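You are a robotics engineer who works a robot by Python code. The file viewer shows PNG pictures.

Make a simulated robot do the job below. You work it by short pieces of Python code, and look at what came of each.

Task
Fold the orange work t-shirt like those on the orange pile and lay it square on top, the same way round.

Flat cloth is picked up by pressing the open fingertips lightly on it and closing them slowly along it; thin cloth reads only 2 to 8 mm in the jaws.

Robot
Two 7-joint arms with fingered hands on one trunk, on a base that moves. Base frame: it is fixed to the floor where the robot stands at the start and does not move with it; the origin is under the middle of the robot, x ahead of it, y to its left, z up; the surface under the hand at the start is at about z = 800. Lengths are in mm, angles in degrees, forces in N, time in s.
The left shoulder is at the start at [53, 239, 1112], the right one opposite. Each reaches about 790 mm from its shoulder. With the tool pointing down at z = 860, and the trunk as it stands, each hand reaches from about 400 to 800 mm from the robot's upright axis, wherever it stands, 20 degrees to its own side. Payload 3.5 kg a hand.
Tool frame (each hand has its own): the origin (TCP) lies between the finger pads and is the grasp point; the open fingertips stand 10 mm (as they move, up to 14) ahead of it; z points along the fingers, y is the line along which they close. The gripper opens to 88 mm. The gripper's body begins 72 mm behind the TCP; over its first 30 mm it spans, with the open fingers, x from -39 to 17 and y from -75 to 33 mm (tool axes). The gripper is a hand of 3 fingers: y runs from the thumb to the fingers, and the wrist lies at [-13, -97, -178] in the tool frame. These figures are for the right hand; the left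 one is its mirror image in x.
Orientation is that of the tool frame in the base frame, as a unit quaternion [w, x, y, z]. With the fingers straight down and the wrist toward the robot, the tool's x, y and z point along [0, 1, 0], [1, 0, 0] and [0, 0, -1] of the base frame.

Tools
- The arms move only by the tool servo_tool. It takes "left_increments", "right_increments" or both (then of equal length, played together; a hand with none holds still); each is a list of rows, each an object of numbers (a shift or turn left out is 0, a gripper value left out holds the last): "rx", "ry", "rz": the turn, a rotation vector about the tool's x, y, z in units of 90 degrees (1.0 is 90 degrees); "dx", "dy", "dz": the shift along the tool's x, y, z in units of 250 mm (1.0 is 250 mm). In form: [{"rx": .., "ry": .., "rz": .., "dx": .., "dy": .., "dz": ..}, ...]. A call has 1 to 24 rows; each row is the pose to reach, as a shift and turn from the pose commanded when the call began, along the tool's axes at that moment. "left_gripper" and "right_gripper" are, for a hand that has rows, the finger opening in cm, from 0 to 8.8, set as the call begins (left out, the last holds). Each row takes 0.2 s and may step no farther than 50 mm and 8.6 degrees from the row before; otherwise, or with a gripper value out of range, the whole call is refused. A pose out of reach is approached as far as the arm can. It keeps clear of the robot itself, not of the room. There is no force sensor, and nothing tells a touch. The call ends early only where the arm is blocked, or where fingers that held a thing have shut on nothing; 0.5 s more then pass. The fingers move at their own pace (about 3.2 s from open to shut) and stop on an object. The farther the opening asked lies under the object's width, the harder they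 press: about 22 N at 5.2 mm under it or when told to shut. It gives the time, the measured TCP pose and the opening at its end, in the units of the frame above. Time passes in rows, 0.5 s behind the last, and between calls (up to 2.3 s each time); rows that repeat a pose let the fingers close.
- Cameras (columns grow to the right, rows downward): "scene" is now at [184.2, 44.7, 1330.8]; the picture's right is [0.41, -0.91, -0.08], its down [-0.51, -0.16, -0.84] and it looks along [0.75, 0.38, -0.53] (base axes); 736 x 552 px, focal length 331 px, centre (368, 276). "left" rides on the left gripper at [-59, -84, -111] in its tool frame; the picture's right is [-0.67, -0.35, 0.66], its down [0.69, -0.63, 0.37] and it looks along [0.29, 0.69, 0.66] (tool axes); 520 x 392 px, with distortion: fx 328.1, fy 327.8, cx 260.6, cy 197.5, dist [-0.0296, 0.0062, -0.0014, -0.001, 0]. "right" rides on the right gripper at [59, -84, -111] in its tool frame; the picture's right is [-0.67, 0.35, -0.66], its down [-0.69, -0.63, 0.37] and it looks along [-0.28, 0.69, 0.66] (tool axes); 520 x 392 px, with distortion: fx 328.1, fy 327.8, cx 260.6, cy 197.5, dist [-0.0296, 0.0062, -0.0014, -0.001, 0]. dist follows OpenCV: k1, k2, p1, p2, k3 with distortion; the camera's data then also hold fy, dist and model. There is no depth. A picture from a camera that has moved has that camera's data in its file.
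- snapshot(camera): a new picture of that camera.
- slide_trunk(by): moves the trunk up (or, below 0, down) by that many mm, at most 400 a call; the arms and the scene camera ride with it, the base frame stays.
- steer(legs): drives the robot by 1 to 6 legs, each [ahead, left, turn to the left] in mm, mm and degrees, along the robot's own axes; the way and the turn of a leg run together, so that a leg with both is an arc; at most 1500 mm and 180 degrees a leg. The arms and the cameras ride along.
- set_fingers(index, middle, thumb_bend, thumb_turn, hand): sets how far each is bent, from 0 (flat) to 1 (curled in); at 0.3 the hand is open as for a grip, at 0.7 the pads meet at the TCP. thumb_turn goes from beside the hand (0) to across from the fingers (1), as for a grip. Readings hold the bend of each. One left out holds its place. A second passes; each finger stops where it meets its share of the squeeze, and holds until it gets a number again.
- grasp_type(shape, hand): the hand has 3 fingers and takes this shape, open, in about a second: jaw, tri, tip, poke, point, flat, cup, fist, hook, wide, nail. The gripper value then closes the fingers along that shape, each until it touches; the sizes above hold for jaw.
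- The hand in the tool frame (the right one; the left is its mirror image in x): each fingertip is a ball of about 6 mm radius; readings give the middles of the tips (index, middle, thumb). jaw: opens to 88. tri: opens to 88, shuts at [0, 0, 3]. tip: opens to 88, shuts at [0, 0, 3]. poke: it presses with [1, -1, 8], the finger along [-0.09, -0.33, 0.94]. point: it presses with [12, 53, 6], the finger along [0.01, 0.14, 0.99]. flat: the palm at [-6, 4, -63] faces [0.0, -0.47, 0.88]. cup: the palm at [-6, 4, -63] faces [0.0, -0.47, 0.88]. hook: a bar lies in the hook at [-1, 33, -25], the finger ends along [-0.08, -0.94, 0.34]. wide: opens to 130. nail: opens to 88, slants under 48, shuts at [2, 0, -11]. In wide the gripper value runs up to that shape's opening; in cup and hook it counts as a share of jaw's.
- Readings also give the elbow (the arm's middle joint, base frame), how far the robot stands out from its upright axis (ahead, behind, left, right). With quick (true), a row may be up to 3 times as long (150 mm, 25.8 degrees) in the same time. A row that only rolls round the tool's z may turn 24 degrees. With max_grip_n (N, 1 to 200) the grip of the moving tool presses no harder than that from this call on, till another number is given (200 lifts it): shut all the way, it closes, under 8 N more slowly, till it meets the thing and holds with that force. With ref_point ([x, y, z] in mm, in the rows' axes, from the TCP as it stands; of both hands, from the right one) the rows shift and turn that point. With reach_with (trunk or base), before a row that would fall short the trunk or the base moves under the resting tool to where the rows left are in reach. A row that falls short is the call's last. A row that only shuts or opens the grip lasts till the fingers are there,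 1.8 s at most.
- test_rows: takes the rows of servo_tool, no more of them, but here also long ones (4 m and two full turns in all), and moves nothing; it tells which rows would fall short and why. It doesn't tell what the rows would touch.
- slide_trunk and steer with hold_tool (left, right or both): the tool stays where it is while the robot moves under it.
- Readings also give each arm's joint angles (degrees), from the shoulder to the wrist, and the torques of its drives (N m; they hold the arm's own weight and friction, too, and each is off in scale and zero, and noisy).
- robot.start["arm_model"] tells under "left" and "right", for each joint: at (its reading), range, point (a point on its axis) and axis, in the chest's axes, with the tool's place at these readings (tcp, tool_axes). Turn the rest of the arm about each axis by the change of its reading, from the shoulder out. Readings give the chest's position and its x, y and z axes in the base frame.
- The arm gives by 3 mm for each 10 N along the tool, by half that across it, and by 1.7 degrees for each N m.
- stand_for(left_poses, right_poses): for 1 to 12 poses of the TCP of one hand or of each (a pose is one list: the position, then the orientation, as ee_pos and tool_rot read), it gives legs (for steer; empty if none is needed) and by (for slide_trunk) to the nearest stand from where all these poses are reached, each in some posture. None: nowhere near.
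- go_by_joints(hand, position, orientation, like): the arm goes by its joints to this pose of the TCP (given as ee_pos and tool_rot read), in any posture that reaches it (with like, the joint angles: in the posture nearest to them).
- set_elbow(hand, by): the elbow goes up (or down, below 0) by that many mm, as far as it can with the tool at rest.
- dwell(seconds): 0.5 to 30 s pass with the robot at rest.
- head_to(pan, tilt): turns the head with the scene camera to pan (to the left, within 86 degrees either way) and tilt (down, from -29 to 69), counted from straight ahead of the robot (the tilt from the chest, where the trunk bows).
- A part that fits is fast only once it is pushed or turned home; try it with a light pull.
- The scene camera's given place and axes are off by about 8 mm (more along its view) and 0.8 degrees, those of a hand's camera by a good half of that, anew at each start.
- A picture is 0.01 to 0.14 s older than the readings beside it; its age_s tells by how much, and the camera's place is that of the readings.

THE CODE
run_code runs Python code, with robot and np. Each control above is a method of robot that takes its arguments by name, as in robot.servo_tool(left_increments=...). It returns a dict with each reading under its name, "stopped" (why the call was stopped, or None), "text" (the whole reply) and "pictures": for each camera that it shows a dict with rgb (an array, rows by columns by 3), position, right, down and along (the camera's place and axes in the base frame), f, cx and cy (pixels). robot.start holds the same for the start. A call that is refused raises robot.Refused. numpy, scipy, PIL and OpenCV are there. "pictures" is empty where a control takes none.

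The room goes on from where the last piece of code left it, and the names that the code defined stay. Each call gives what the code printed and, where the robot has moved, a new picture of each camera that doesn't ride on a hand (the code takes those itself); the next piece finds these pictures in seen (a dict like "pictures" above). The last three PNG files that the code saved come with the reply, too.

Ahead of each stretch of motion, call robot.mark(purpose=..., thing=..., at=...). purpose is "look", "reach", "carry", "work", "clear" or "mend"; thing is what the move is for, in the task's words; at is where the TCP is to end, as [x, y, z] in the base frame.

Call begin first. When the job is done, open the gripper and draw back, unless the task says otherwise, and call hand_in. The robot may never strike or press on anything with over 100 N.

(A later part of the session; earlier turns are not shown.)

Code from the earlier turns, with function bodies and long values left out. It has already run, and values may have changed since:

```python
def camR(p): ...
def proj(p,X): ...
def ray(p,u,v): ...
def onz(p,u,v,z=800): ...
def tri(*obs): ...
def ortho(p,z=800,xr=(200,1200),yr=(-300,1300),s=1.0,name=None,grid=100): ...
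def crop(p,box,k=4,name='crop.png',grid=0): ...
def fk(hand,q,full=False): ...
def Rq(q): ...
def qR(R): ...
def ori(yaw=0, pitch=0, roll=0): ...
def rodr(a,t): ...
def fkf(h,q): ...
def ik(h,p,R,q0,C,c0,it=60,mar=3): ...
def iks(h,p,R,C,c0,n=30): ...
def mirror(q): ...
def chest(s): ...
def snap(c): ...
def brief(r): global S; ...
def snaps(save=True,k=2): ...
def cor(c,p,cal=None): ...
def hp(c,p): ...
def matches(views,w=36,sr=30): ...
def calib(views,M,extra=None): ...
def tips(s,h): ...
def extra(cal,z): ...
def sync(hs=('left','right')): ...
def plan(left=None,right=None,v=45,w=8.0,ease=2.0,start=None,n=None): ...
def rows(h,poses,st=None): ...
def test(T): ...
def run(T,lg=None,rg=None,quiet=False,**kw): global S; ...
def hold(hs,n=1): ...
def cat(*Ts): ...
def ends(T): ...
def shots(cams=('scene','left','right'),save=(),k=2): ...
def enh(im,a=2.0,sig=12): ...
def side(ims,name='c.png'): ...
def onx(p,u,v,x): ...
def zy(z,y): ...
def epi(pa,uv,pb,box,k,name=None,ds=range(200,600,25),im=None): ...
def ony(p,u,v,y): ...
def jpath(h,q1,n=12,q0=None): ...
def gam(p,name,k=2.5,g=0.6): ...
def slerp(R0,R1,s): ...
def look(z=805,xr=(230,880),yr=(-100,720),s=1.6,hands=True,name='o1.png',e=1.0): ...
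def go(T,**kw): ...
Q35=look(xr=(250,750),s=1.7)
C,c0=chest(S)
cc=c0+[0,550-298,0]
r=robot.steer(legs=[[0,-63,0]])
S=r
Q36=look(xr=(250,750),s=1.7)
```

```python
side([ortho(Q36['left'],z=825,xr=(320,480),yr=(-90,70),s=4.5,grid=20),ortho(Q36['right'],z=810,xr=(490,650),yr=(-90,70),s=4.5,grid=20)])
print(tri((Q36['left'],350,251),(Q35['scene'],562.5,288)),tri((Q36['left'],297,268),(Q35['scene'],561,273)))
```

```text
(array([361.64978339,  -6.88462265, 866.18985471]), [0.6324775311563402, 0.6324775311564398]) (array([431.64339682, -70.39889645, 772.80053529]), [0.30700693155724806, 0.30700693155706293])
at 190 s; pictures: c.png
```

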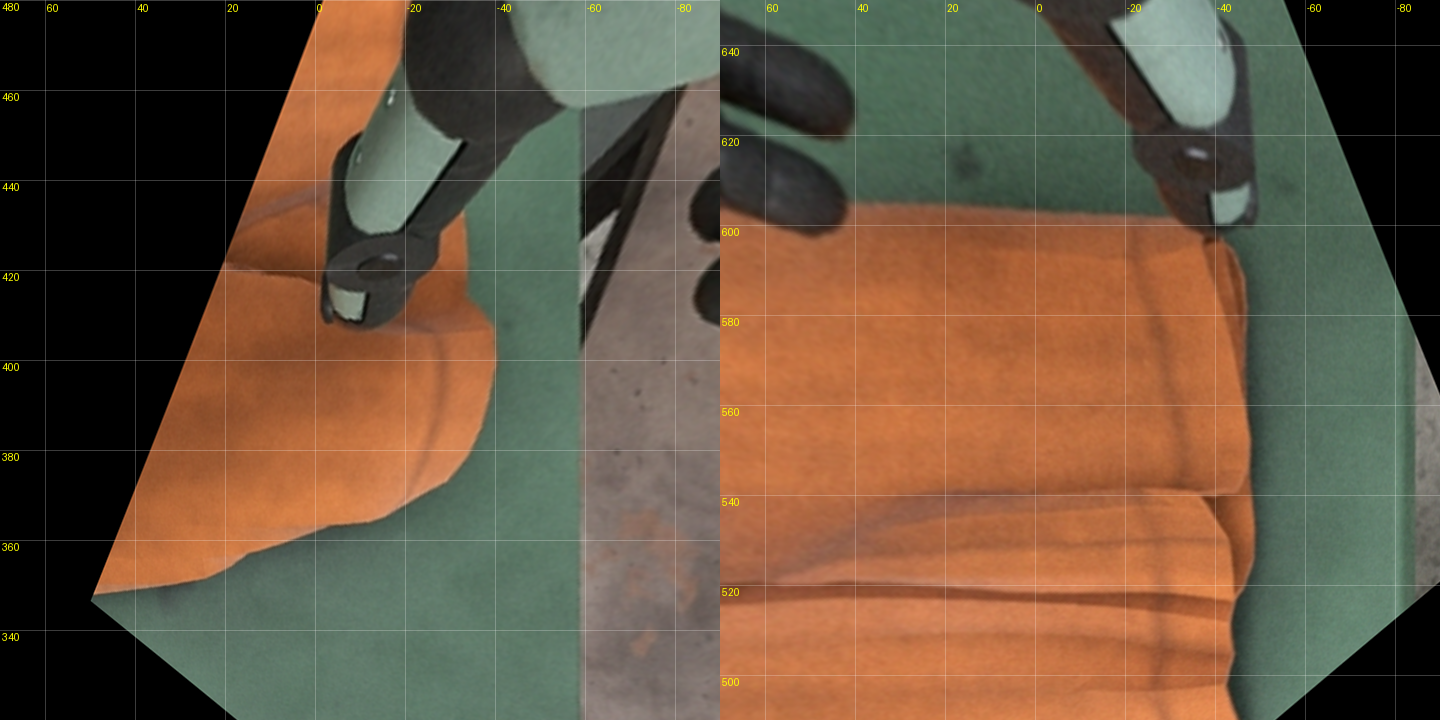

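```python
go(plan(left=[([391,-22,811.5],ori(-88,0))],right=[([579,-27,811.5],ori(88,0))],v=20),quiet=True)
go(hold(['left','right'],1),lg=0,rg=0,quiet=True); print(S['left_opening'],S['right_opening'],S['left_fingertips'],S['right_fingertips'])
robot.mark(purpose='work',thing='fold the hem of the orange t-shirt up to the collar',at=[385,40,890])
go(plan(left=[[389,-8,840],[384,40,892]],right=[[580,-10,840],[583,38,892]],v=25))
Q37=look(xr=(250,750),s=1.7)
```

```text
0.0 0.0 [[-4.3, -2.3, 2.3], [9.0, -2.8, 3.2], [-0.7, -16.2, 2.3]] [[5.9, 2.6, 3.9], [-9.1, 1.9, 3.1], [1.0, -9.2, 3.1]]
t 196.6 stopped None base [44.7, 233.3, -0.1] trunk [-251.0, 203.0] chest [52.0, 232.5, 1176.0] head [0.0, 58.0]
  left [384.2, 40.4, 892.3] [0.002, 1.0, 0.018, -0.001] open 0.0 q [86.3, 12.2, -83.6, 92.3, 82.9, -51.5, 27.9] el [401.0, 422.0, 1125.0]
  right [582.5, 39.0, 893.4] [0.0, 0.018, 1.0, 0.0] open 0.0 q [53.6, 46.5, -36.9, 76.5, 121.5, -92.2, -33.7] el [325.0, -172.0, 1057.0]
  ! left joints allow a turn about the tool's z of: [80.0, -100.0]
  ! right joints allow a turn about the tool's z of: [140.0, -200.0]
at 197 s; pictures: scene, o1.png, hands.png
```

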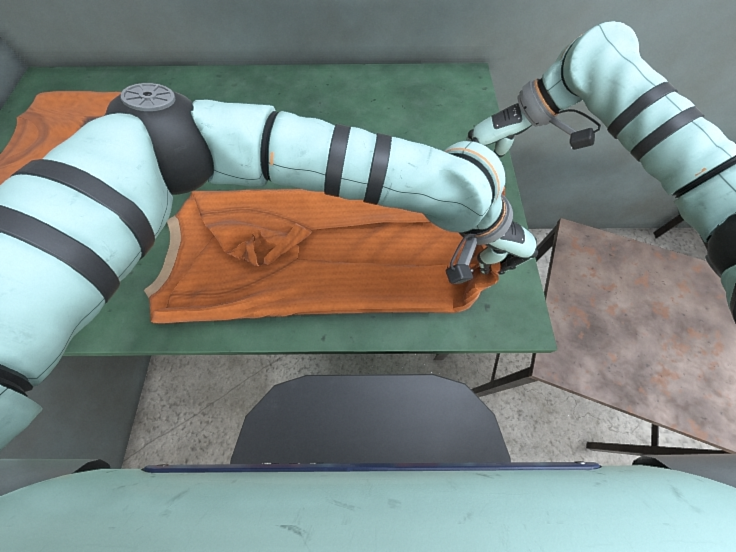

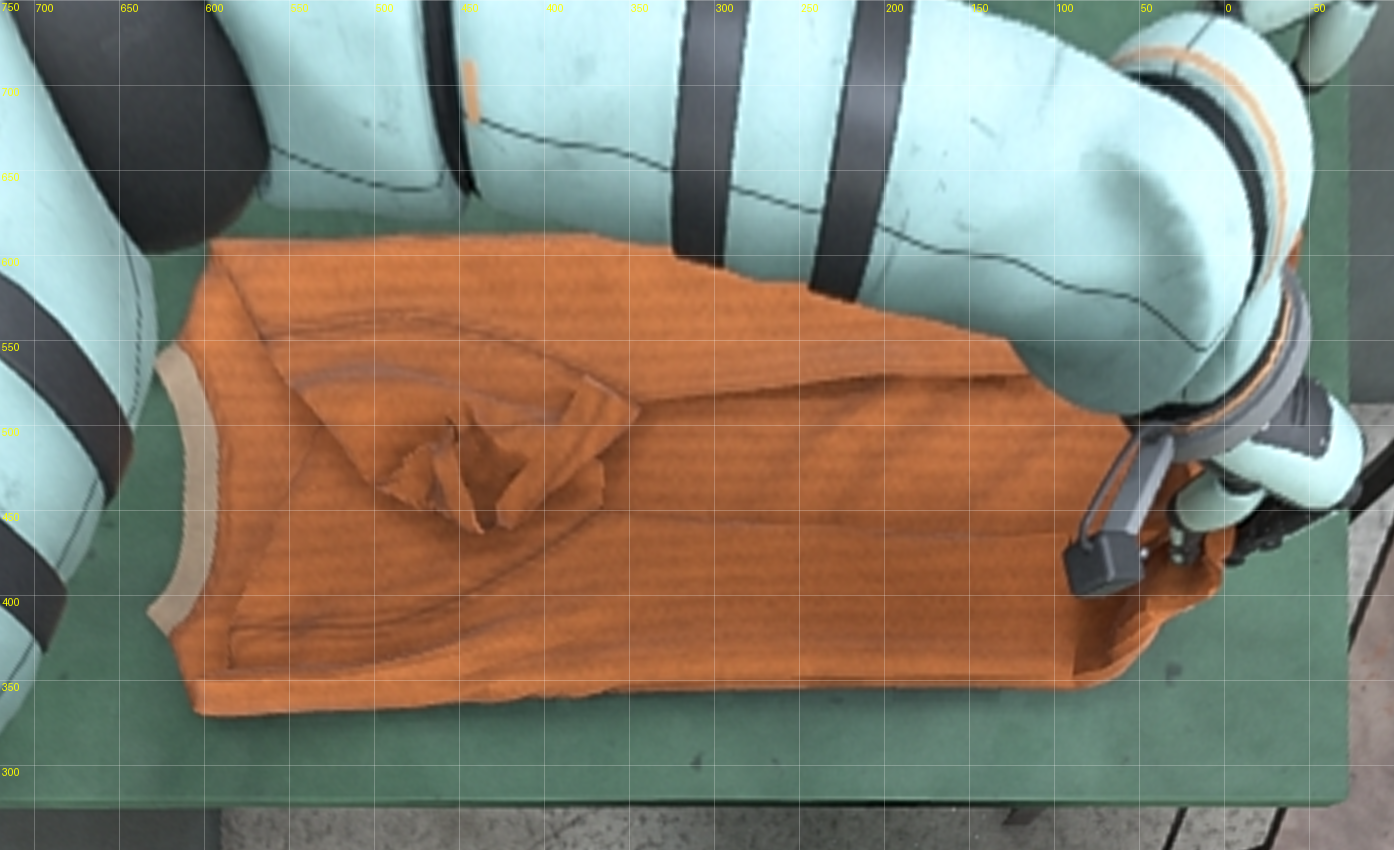

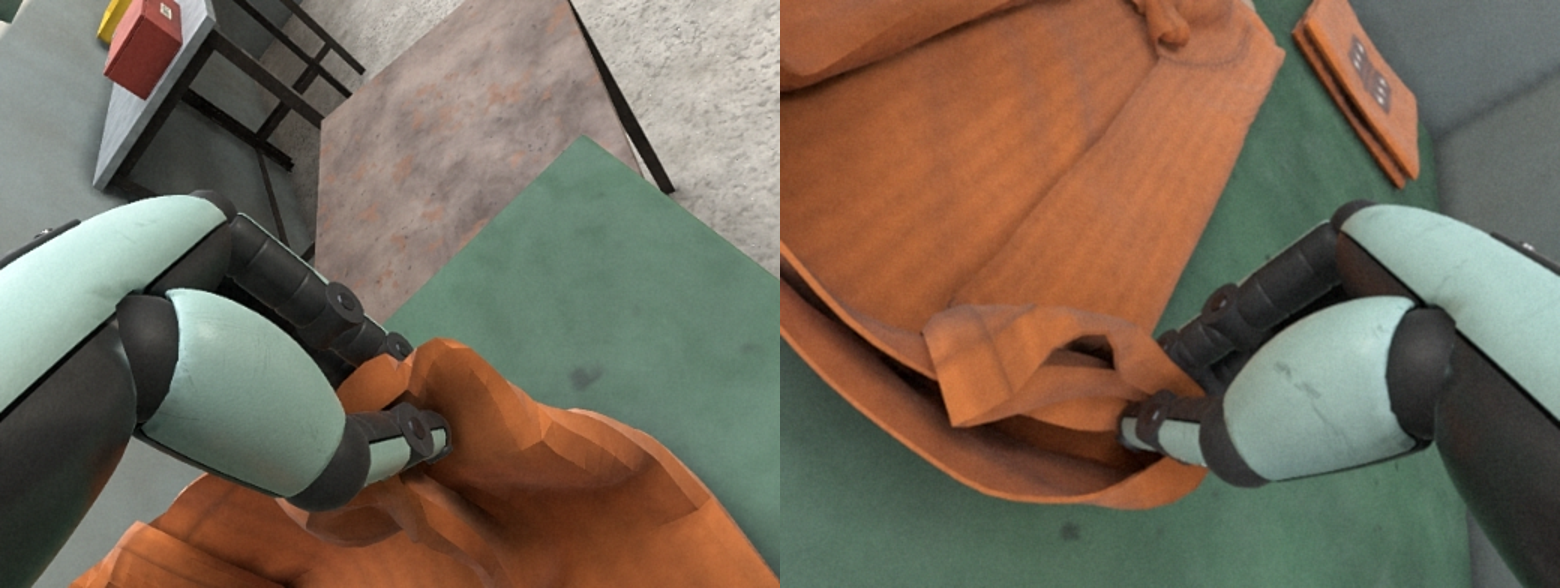

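```python
side([enh(crop(Q37['scene'],(200,200,330,290),8,None,grid=10),1.2),enh(crop(Q37['right'],(200,0,340,80),6,None,grid=10),1.2)])
enh(crop(Q35['left'],(190,210,380,392),5.5,None,grid=10),1.2).save('c2.png')
```

```text
at 197 s; pictures: c.png, c2.png
```

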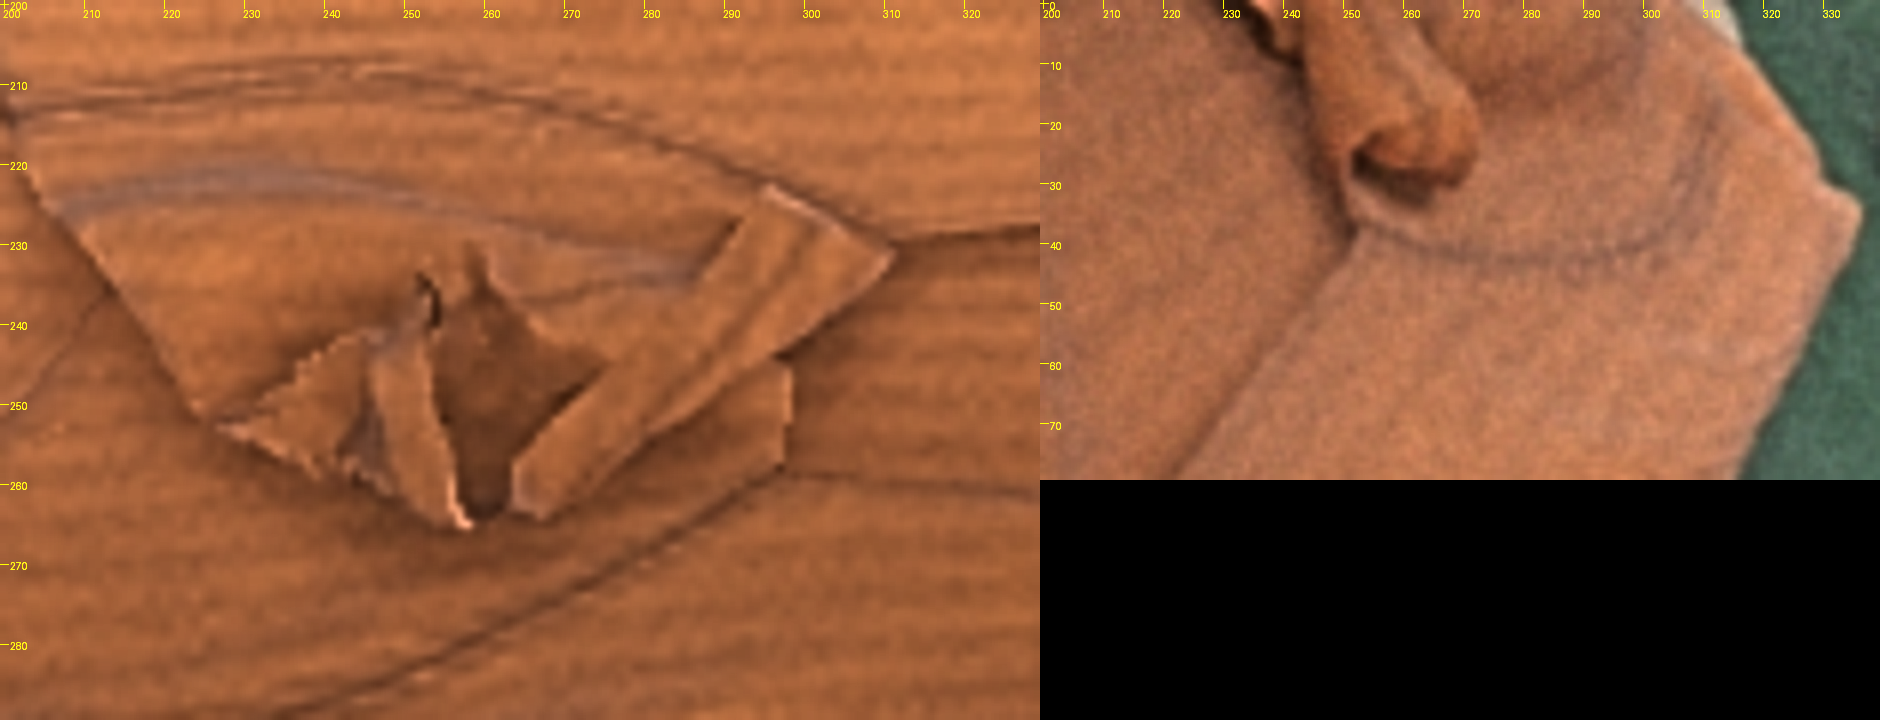

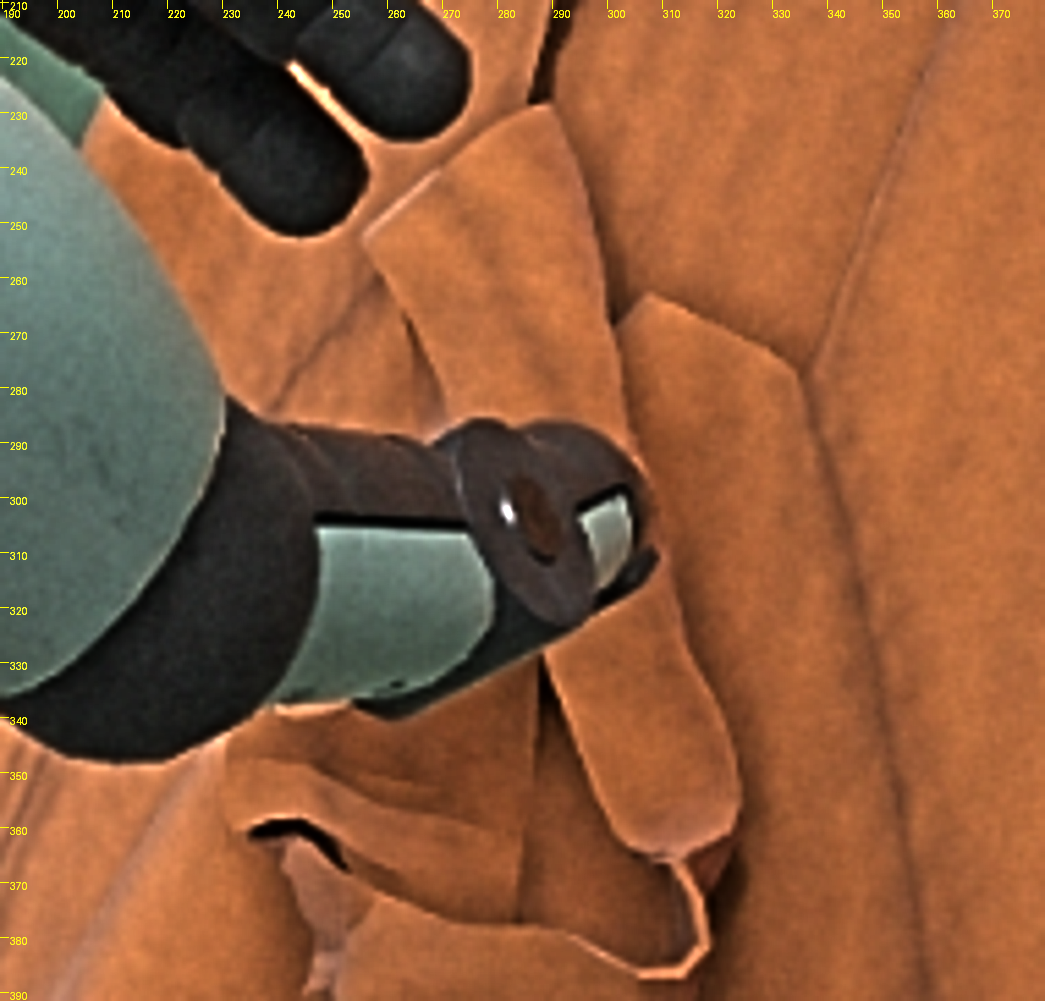

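```python
robot.mark(purpose='mend',thing='standing far cuff of the orange t-shirt',at=[490,450,890])
go(plan(left=[[386,0,848],[386,-26,820]],right=[[582,-3,848],[582,-30,820]],v=28),quiet=True)
go(hold(['left'],1),lg=2.5,quiet=True)
go(plan(left=[([388,-20,870],ori(-85,0)),([430,200,925],ori(-55,0)),([478,452,905],ori(-20,0))],v=45),lg=3.6)
Q38=look(xr=(250,750),s=1.7); enh(crop(Q38['left'],(200,130,520,392),4,None,grid=20),1.2).save('c.png')
```

```text
t 203.4 stopped None base [44.7, 233.3, 0.0] trunk [-251.0, 203.0] chest [51.6, 234.0, 1175.4] head [0.0, 58.0]
  left [477.2, 452.5, 905.0] [-0.001, 0.82, 0.573, 0.001] open 34.8 q [70.9, 80.8, -84.1, 130.7, 55.1, -56.2, 82.7] el [261.0, 731.0, 1195.0]
  right [581.7, -28.1, 821.4] [0.0, 0.017, 1.0, 0.0] open 0.0 q [47.4, 45.4, -33.6, 63.8, 121.5, -92.3, -50.6] el [307.0, -176.0, 1032.0]
  ! left joints allow a turn about the tool's z of: [20.0, -60.0]
at 203 s; pictures: scene, o1.png, hands.png, c.png
```

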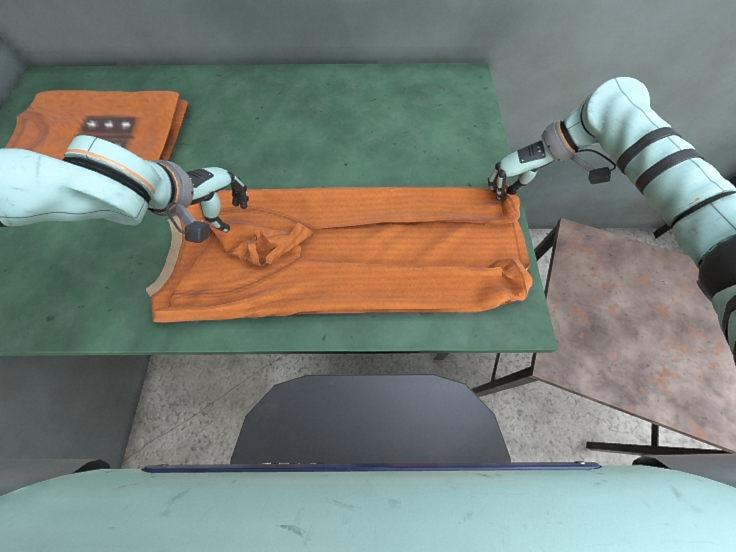

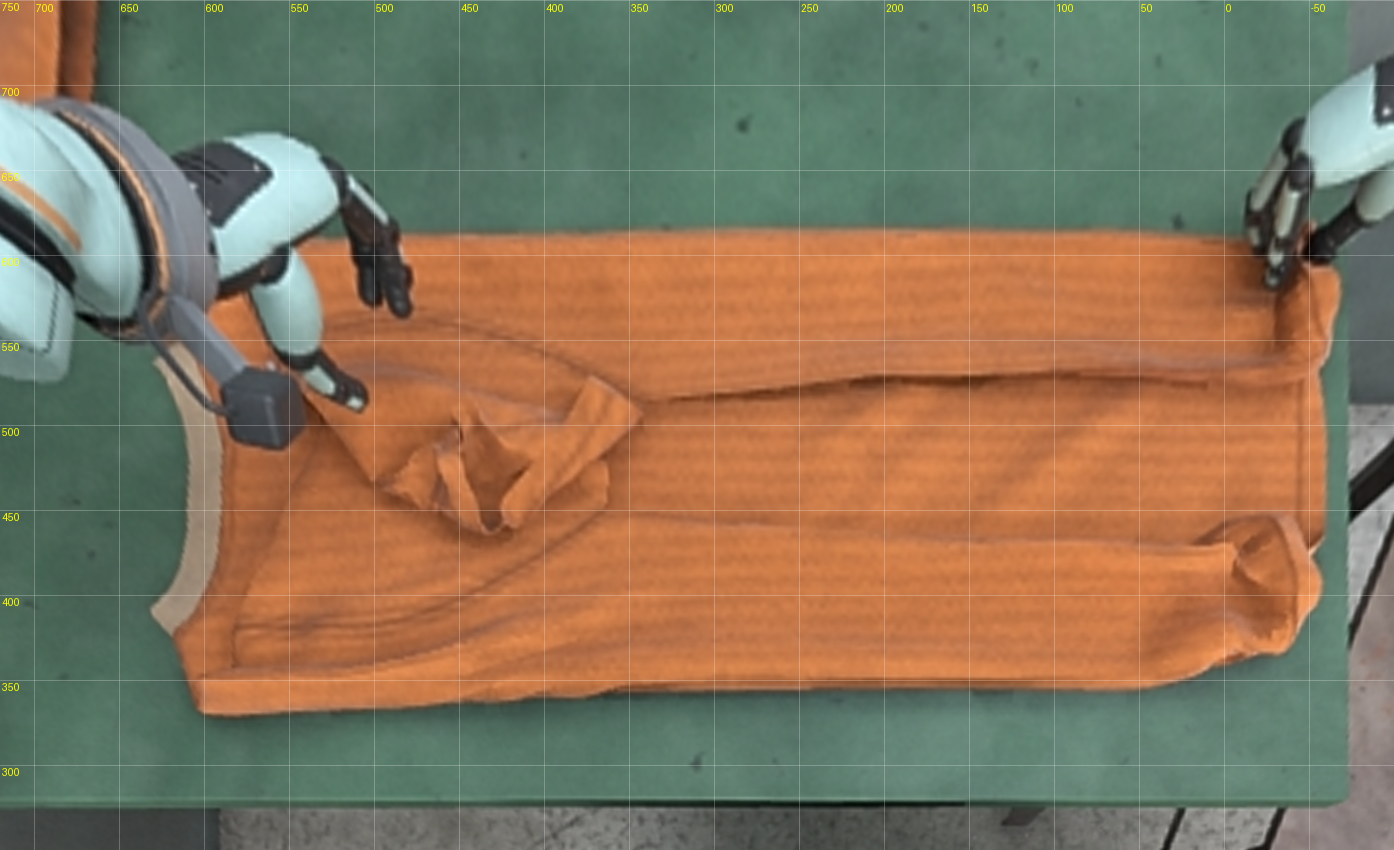

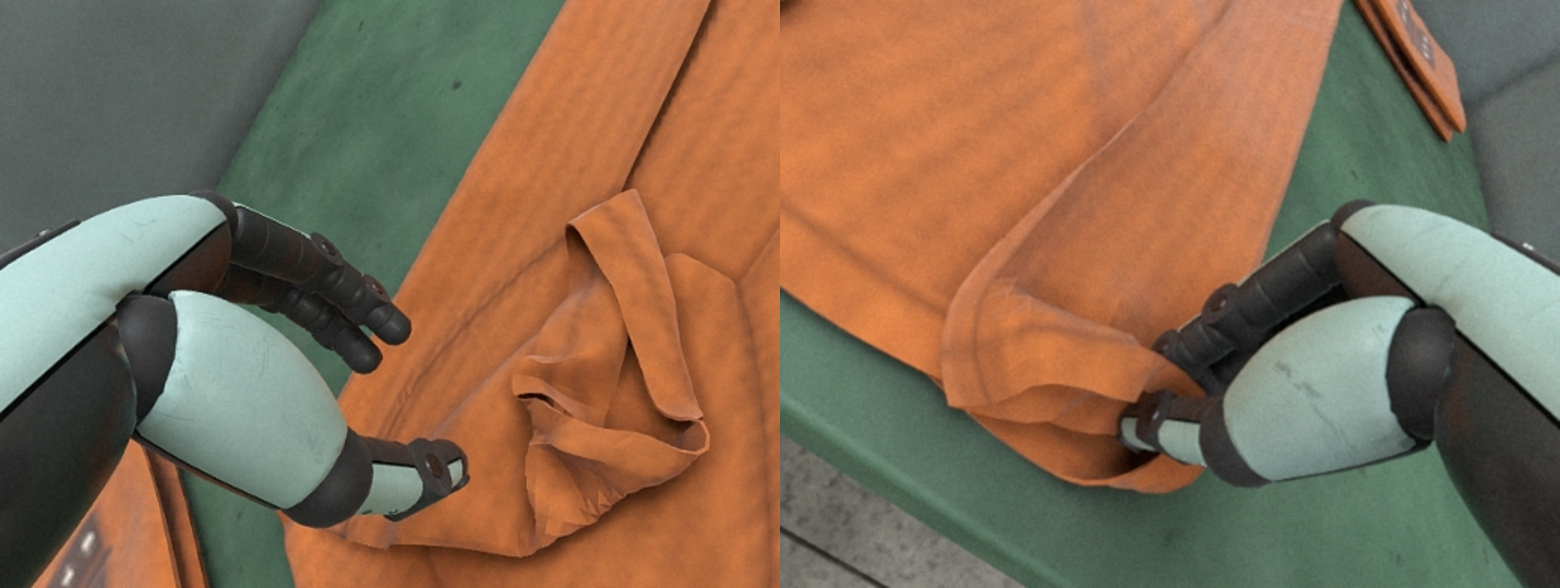

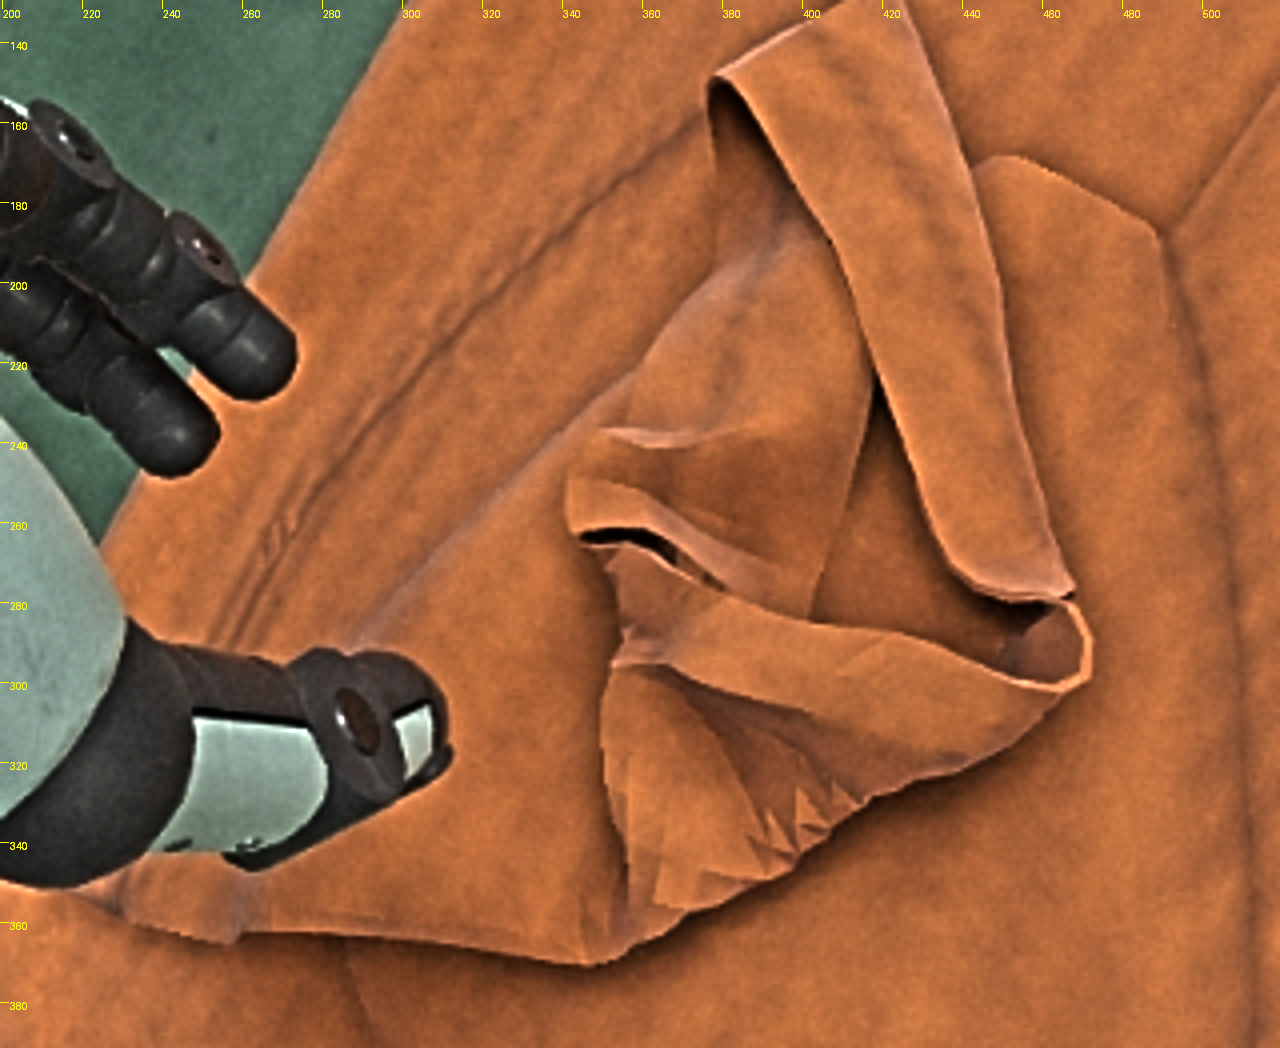

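```python
brief(S)
Q39=look(805,(280,720),(-100,680),1.2,True) if False else None
```

```text
t 203.4 stopped None base [44.7, 233.3, 0.0] trunk [-251.0, 203.0] chest [51.6, 234.0, 1175.4] head [0.0, 58.0]
  left [477.2, 452.5, 905.0] [-0.001, 0.82, 0.573, 0.001] open 34.8 q [70.9, 80.8, -84.1, 130.7, 55.1, -56.2, 82.7] el [261.0, 731.0, 1195.0]
  right [581.7, -28.1, 821.4] [0.0, 0.017, 1.0, 0.0] open 0.0 q [47.4, 45.4, -33.6, 63.8, 121.5, -92.3, -50.6] el [307.0, -176.0, 1032.0]
  ! left joints allow a turn about the tool's z of: [20.0, -60.0]
at 203 s; pictures: none, as the robot has not moved
```

```python
Q39=look(805,(280,720),(-100,700),1.6,True)
```

```text
at 203 s; pictures: o1.png, hands.png
```

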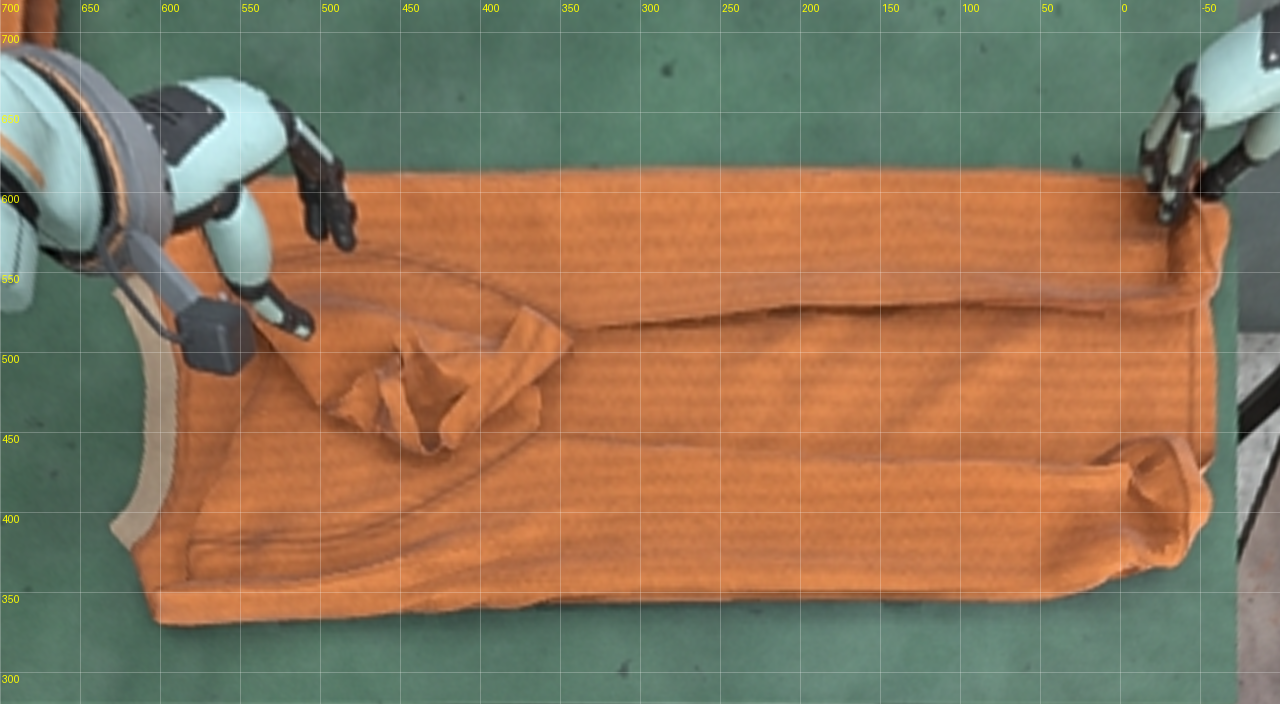

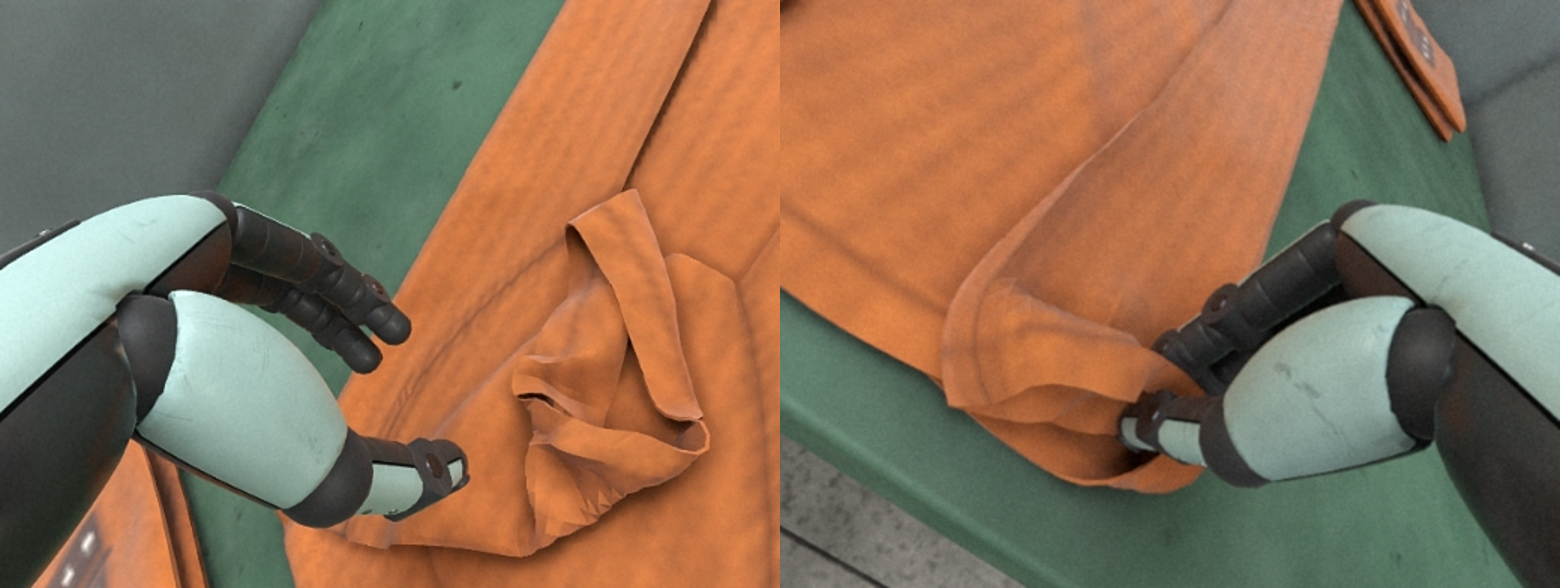

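```python
crop(Q39['left'],(300,110,500,392),4,'c1.png',grid=20)
u,v=proj(Q39['scene'],[480,440,820])
print(u,v)
crop(Q39['scene'],(int(u-70),int(v-60),int(u+70),int(v+50)),8,'c2.png',grid=10)
print(Q39['left']['position'],Q39['scene']['position'])
```

```text
257.33172816487604 240.43208447524057
[ 380.89618776  424.84228991 1012.16493557] [ 165.00005462  234.90829436 1347.21745524]
at 203 s; pictures: c1.png, c2.png
```

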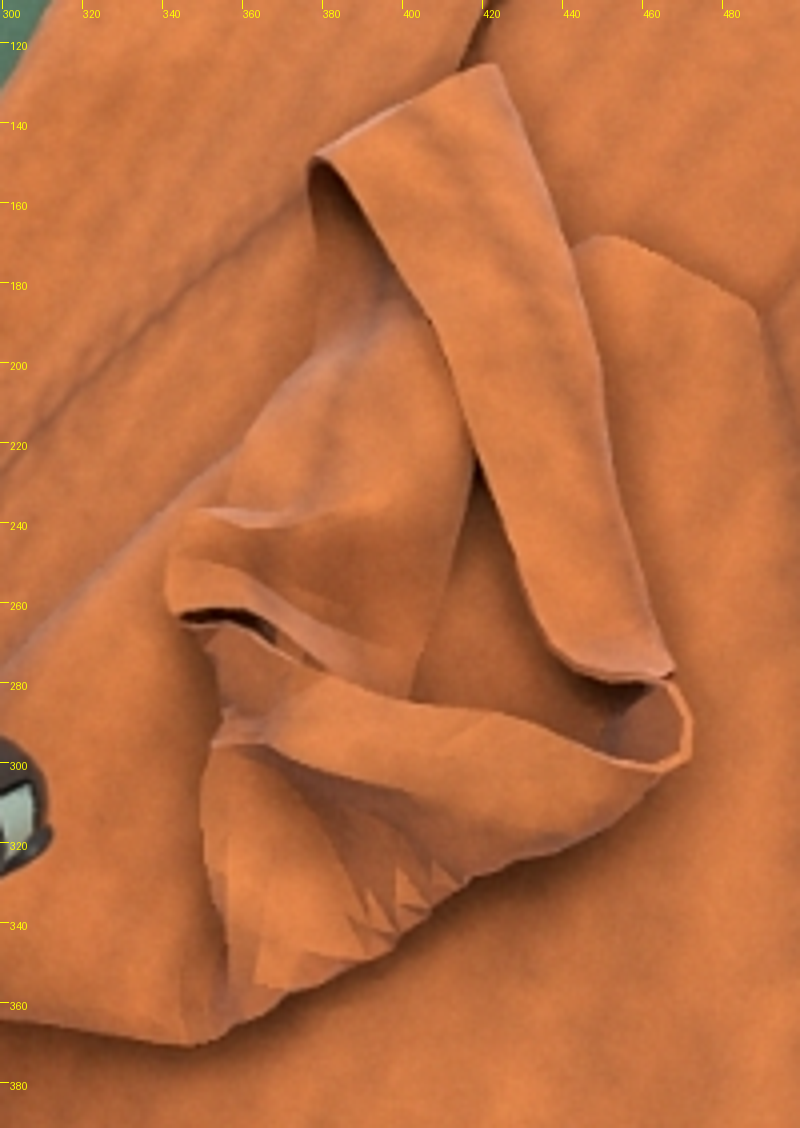

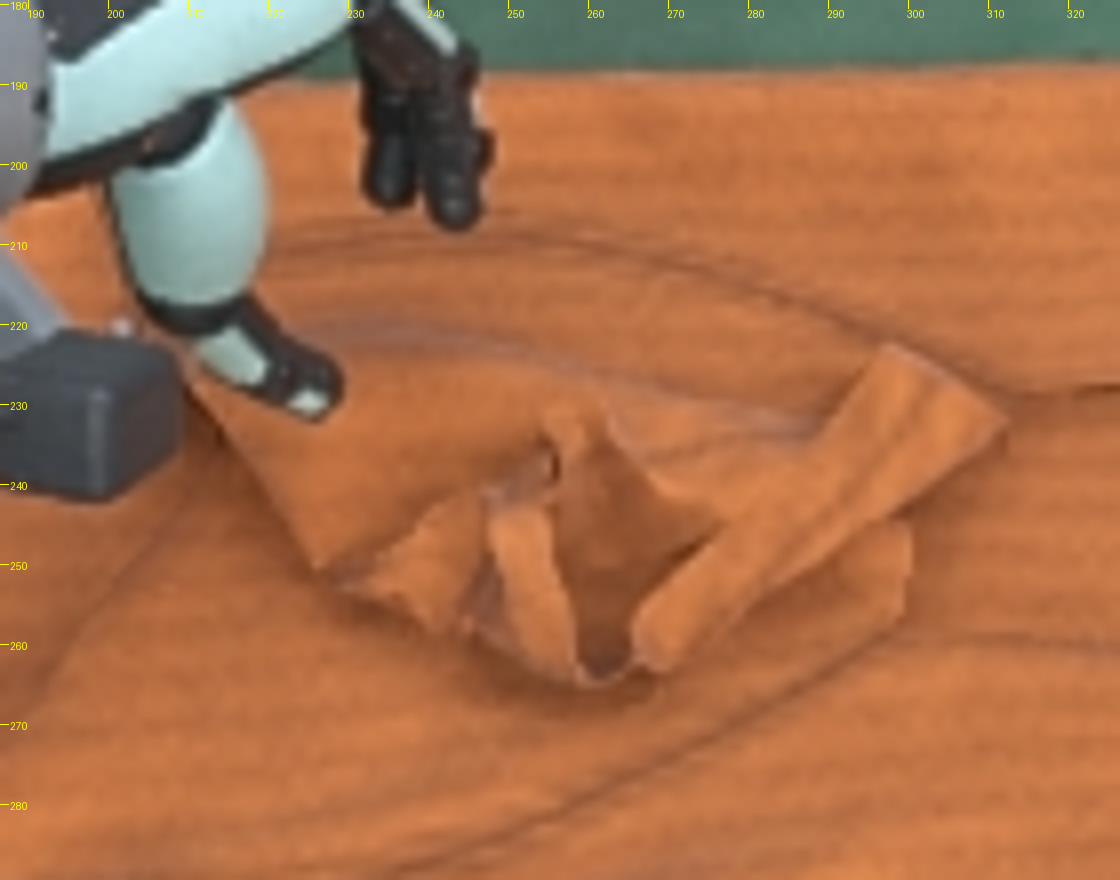

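```python
L=Q39['left'];Sc=Q39['scene']
for nm,a,b in [('lower corner outer',(423,126),(312,232)),('lower corner inner',(377,149),(297,222)),('loop',(471,293),(262,265)),('top corner slit',(345,264),(255,236)),('top corner',(342,252),(255,231)),('band start',(354,295),(247,241)),('shoulder line bend',(348,370),(226,250)),('near cuff corner',(451,168),(299,244)),('band end',(440,272),(266,257))]:
    print(nm,tri((L,*a),(Sc,*b)))
```

```text
lower corner outer (array([497.72822437, 340.18499726, 820.30316107]), [0.32733363129612164, 0.32733363129601056])
lower corner inner (array([512.09312078, 367.19254019, 831.35507362]), [0.17078912752807415, 0.17078912752804365])
loop (array([423.20467853, 419.9044947 , 832.98796479]), [0.4997132096832431, 0.4997132096832079])
top corner slit (array([486.44511883, 442.08153285, 829.70147872]), [2.433563975872882, 2.433563975872966])
top corner (array([482.71523215, 435.57186725, 848.96120618]), [0.5667539263166488, 0.5667539263167867])
band start (array([472.18901677, 453.80542405, 831.92744649]), [0.3350132287146431, 0.33501322871450967])
shoulder line bend (array([451.91351942, 487.32072464, 834.64829238]), [0.1541989880021811, 0.15419898800202284])
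near cuff corner (array([468.53761893, 361.80671943, 822.90039729]), [1.472484335243954, 1.4724843352438868])
band end (array([442.24003204, 417.74472091, 825.61869419]), [0.09729133954817291, 0.09729133954808693])
at 203 s; pictures: none, as the robot has not moved
```

```python
robot.mark(purpose='reach',thing='far sleeve cuff of the orange t-shirt',at=[484,441,841])
go(plan(left=[(np.array([484,441,868.]),ori(-20,0)),(np.array([484,441,841.]),ori(-20,0))],v=30),quiet=True)
run(hold(['left'],1),lg=0,quiet=True)
robot.mark(purpose='work',thing='far sleeve cuff of the orange t-shirt',at=[440,455,862])
go(plan(left=[[470,446,860],[440,455,862]],v=20))
Q40=look(815,(280,720),(200,700),2.2,True)
```

```text
t 208.8 stopped None base [44.7, 233.3, -0.1] trunk [-251.0, 203.0] chest [51.7, 234.0, 1174.5] head [0.0, 58.0]
  left [439.6, 455.6, 861.3] [0.0, 0.82, 0.573, 0.001] open 0.0 q [61.6, 80.3, -84.9, 134.3, 41.4, -57.3, 90.1] el [249.0, 738.0, 1167.0]
  right [581.8, -28.1, 821.3] [0.0, 0.017, 1.0, 0.0] open 0.0 q [47.5, 45.5, -33.6, 64.0, 121.6, -92.3, -50.4] el [306.9, -176.0, 1031.0]
  ! left joints allow a turn about the tool's z of: [30.0, -60.0]
at 209 s; pictures: scene, o1.png, hands.png
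```

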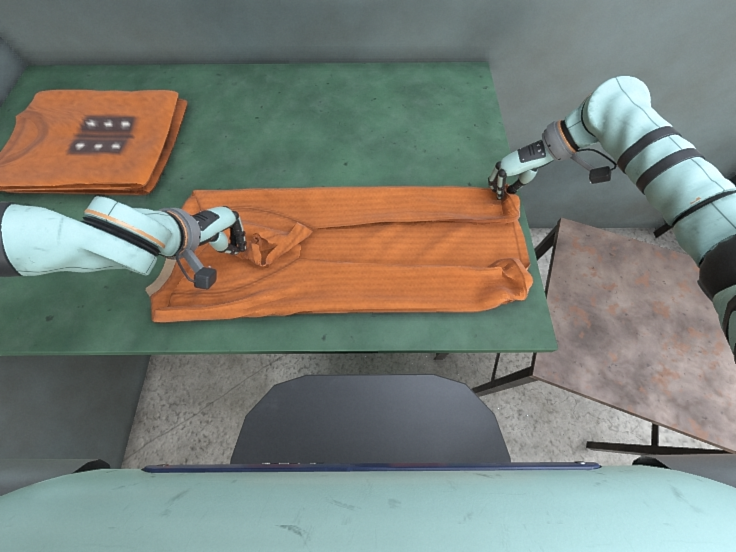

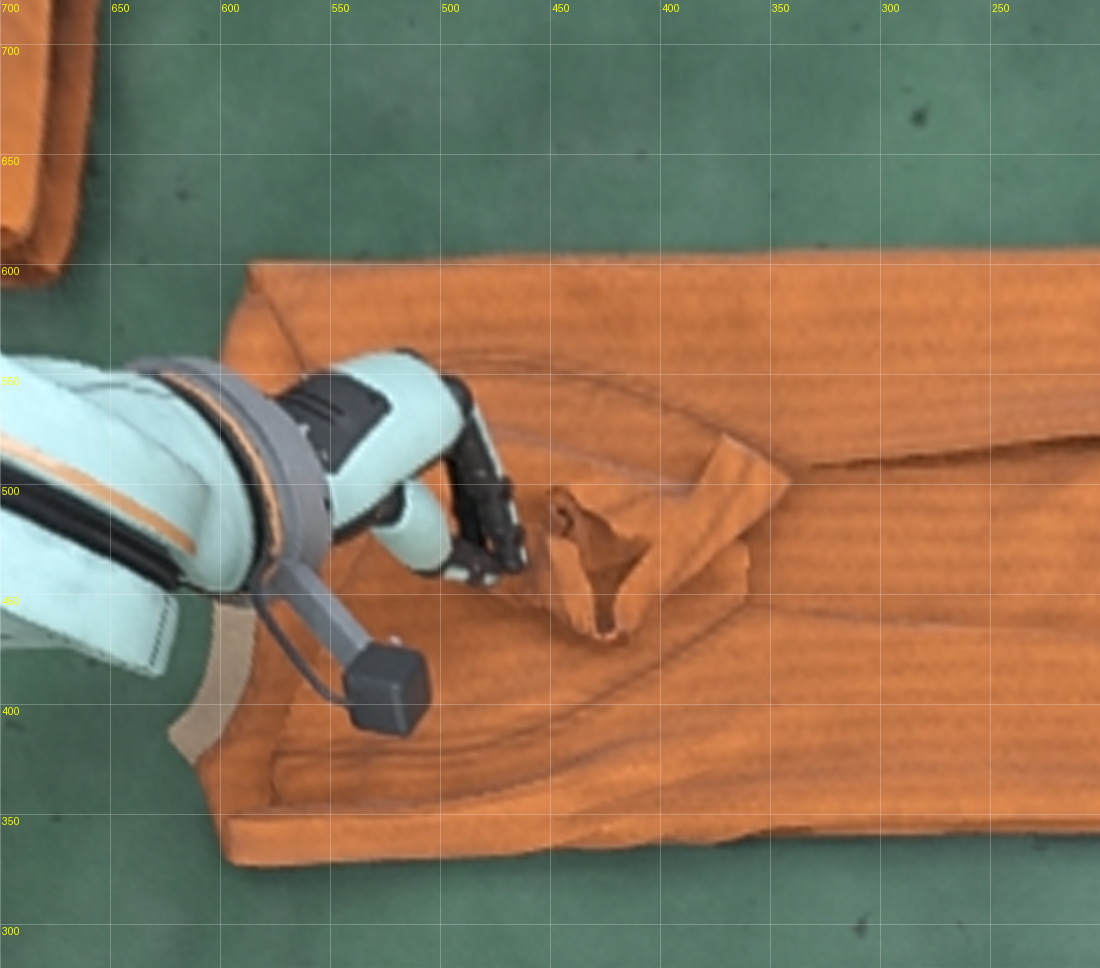

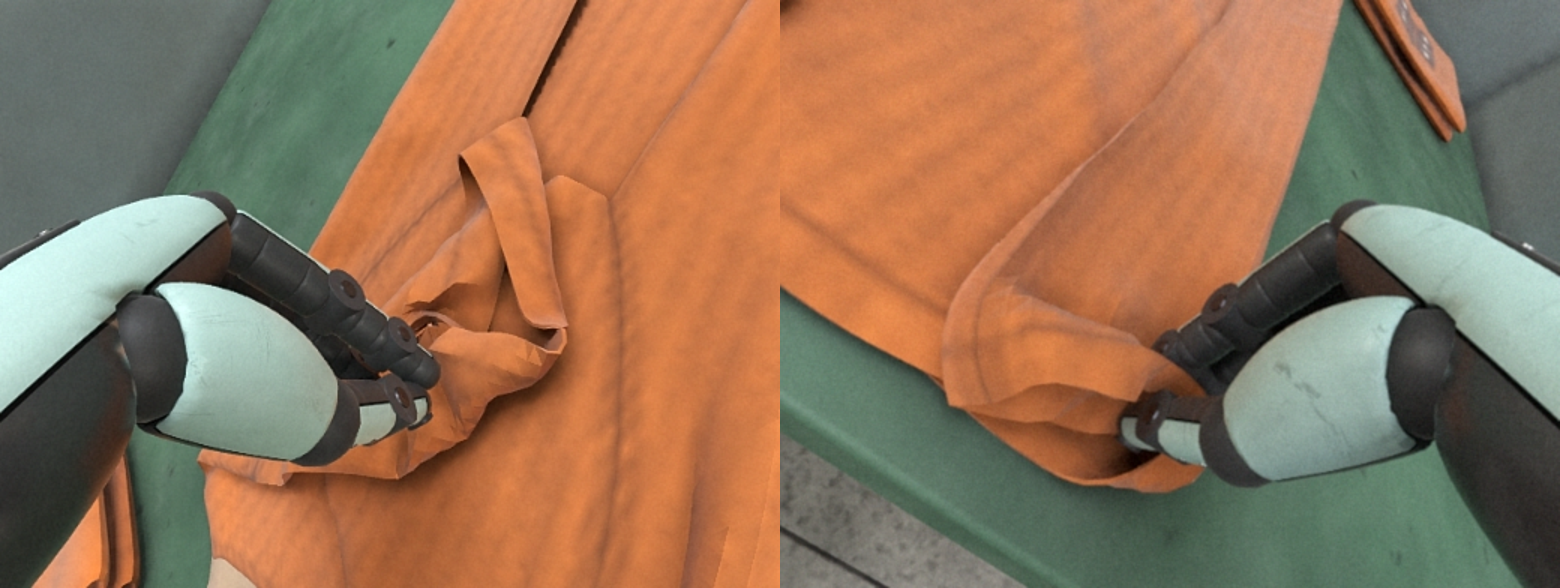

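```python
crop(Q40['left'],(230,60,420,340),4,'c1.png',grid=20)
u,v=proj(Q40['scene'],[480,440,820])
crop(Q40['scene'],(int(u-60),int(v-50),int(u+70),int(v+50)),8,'c2.png',grid=10)
print(Q40['left']['position'])
```

```text
[343.3012791  427.84325462 968.56839585]
at 209 s; pictures: c1.png, c2.png
```

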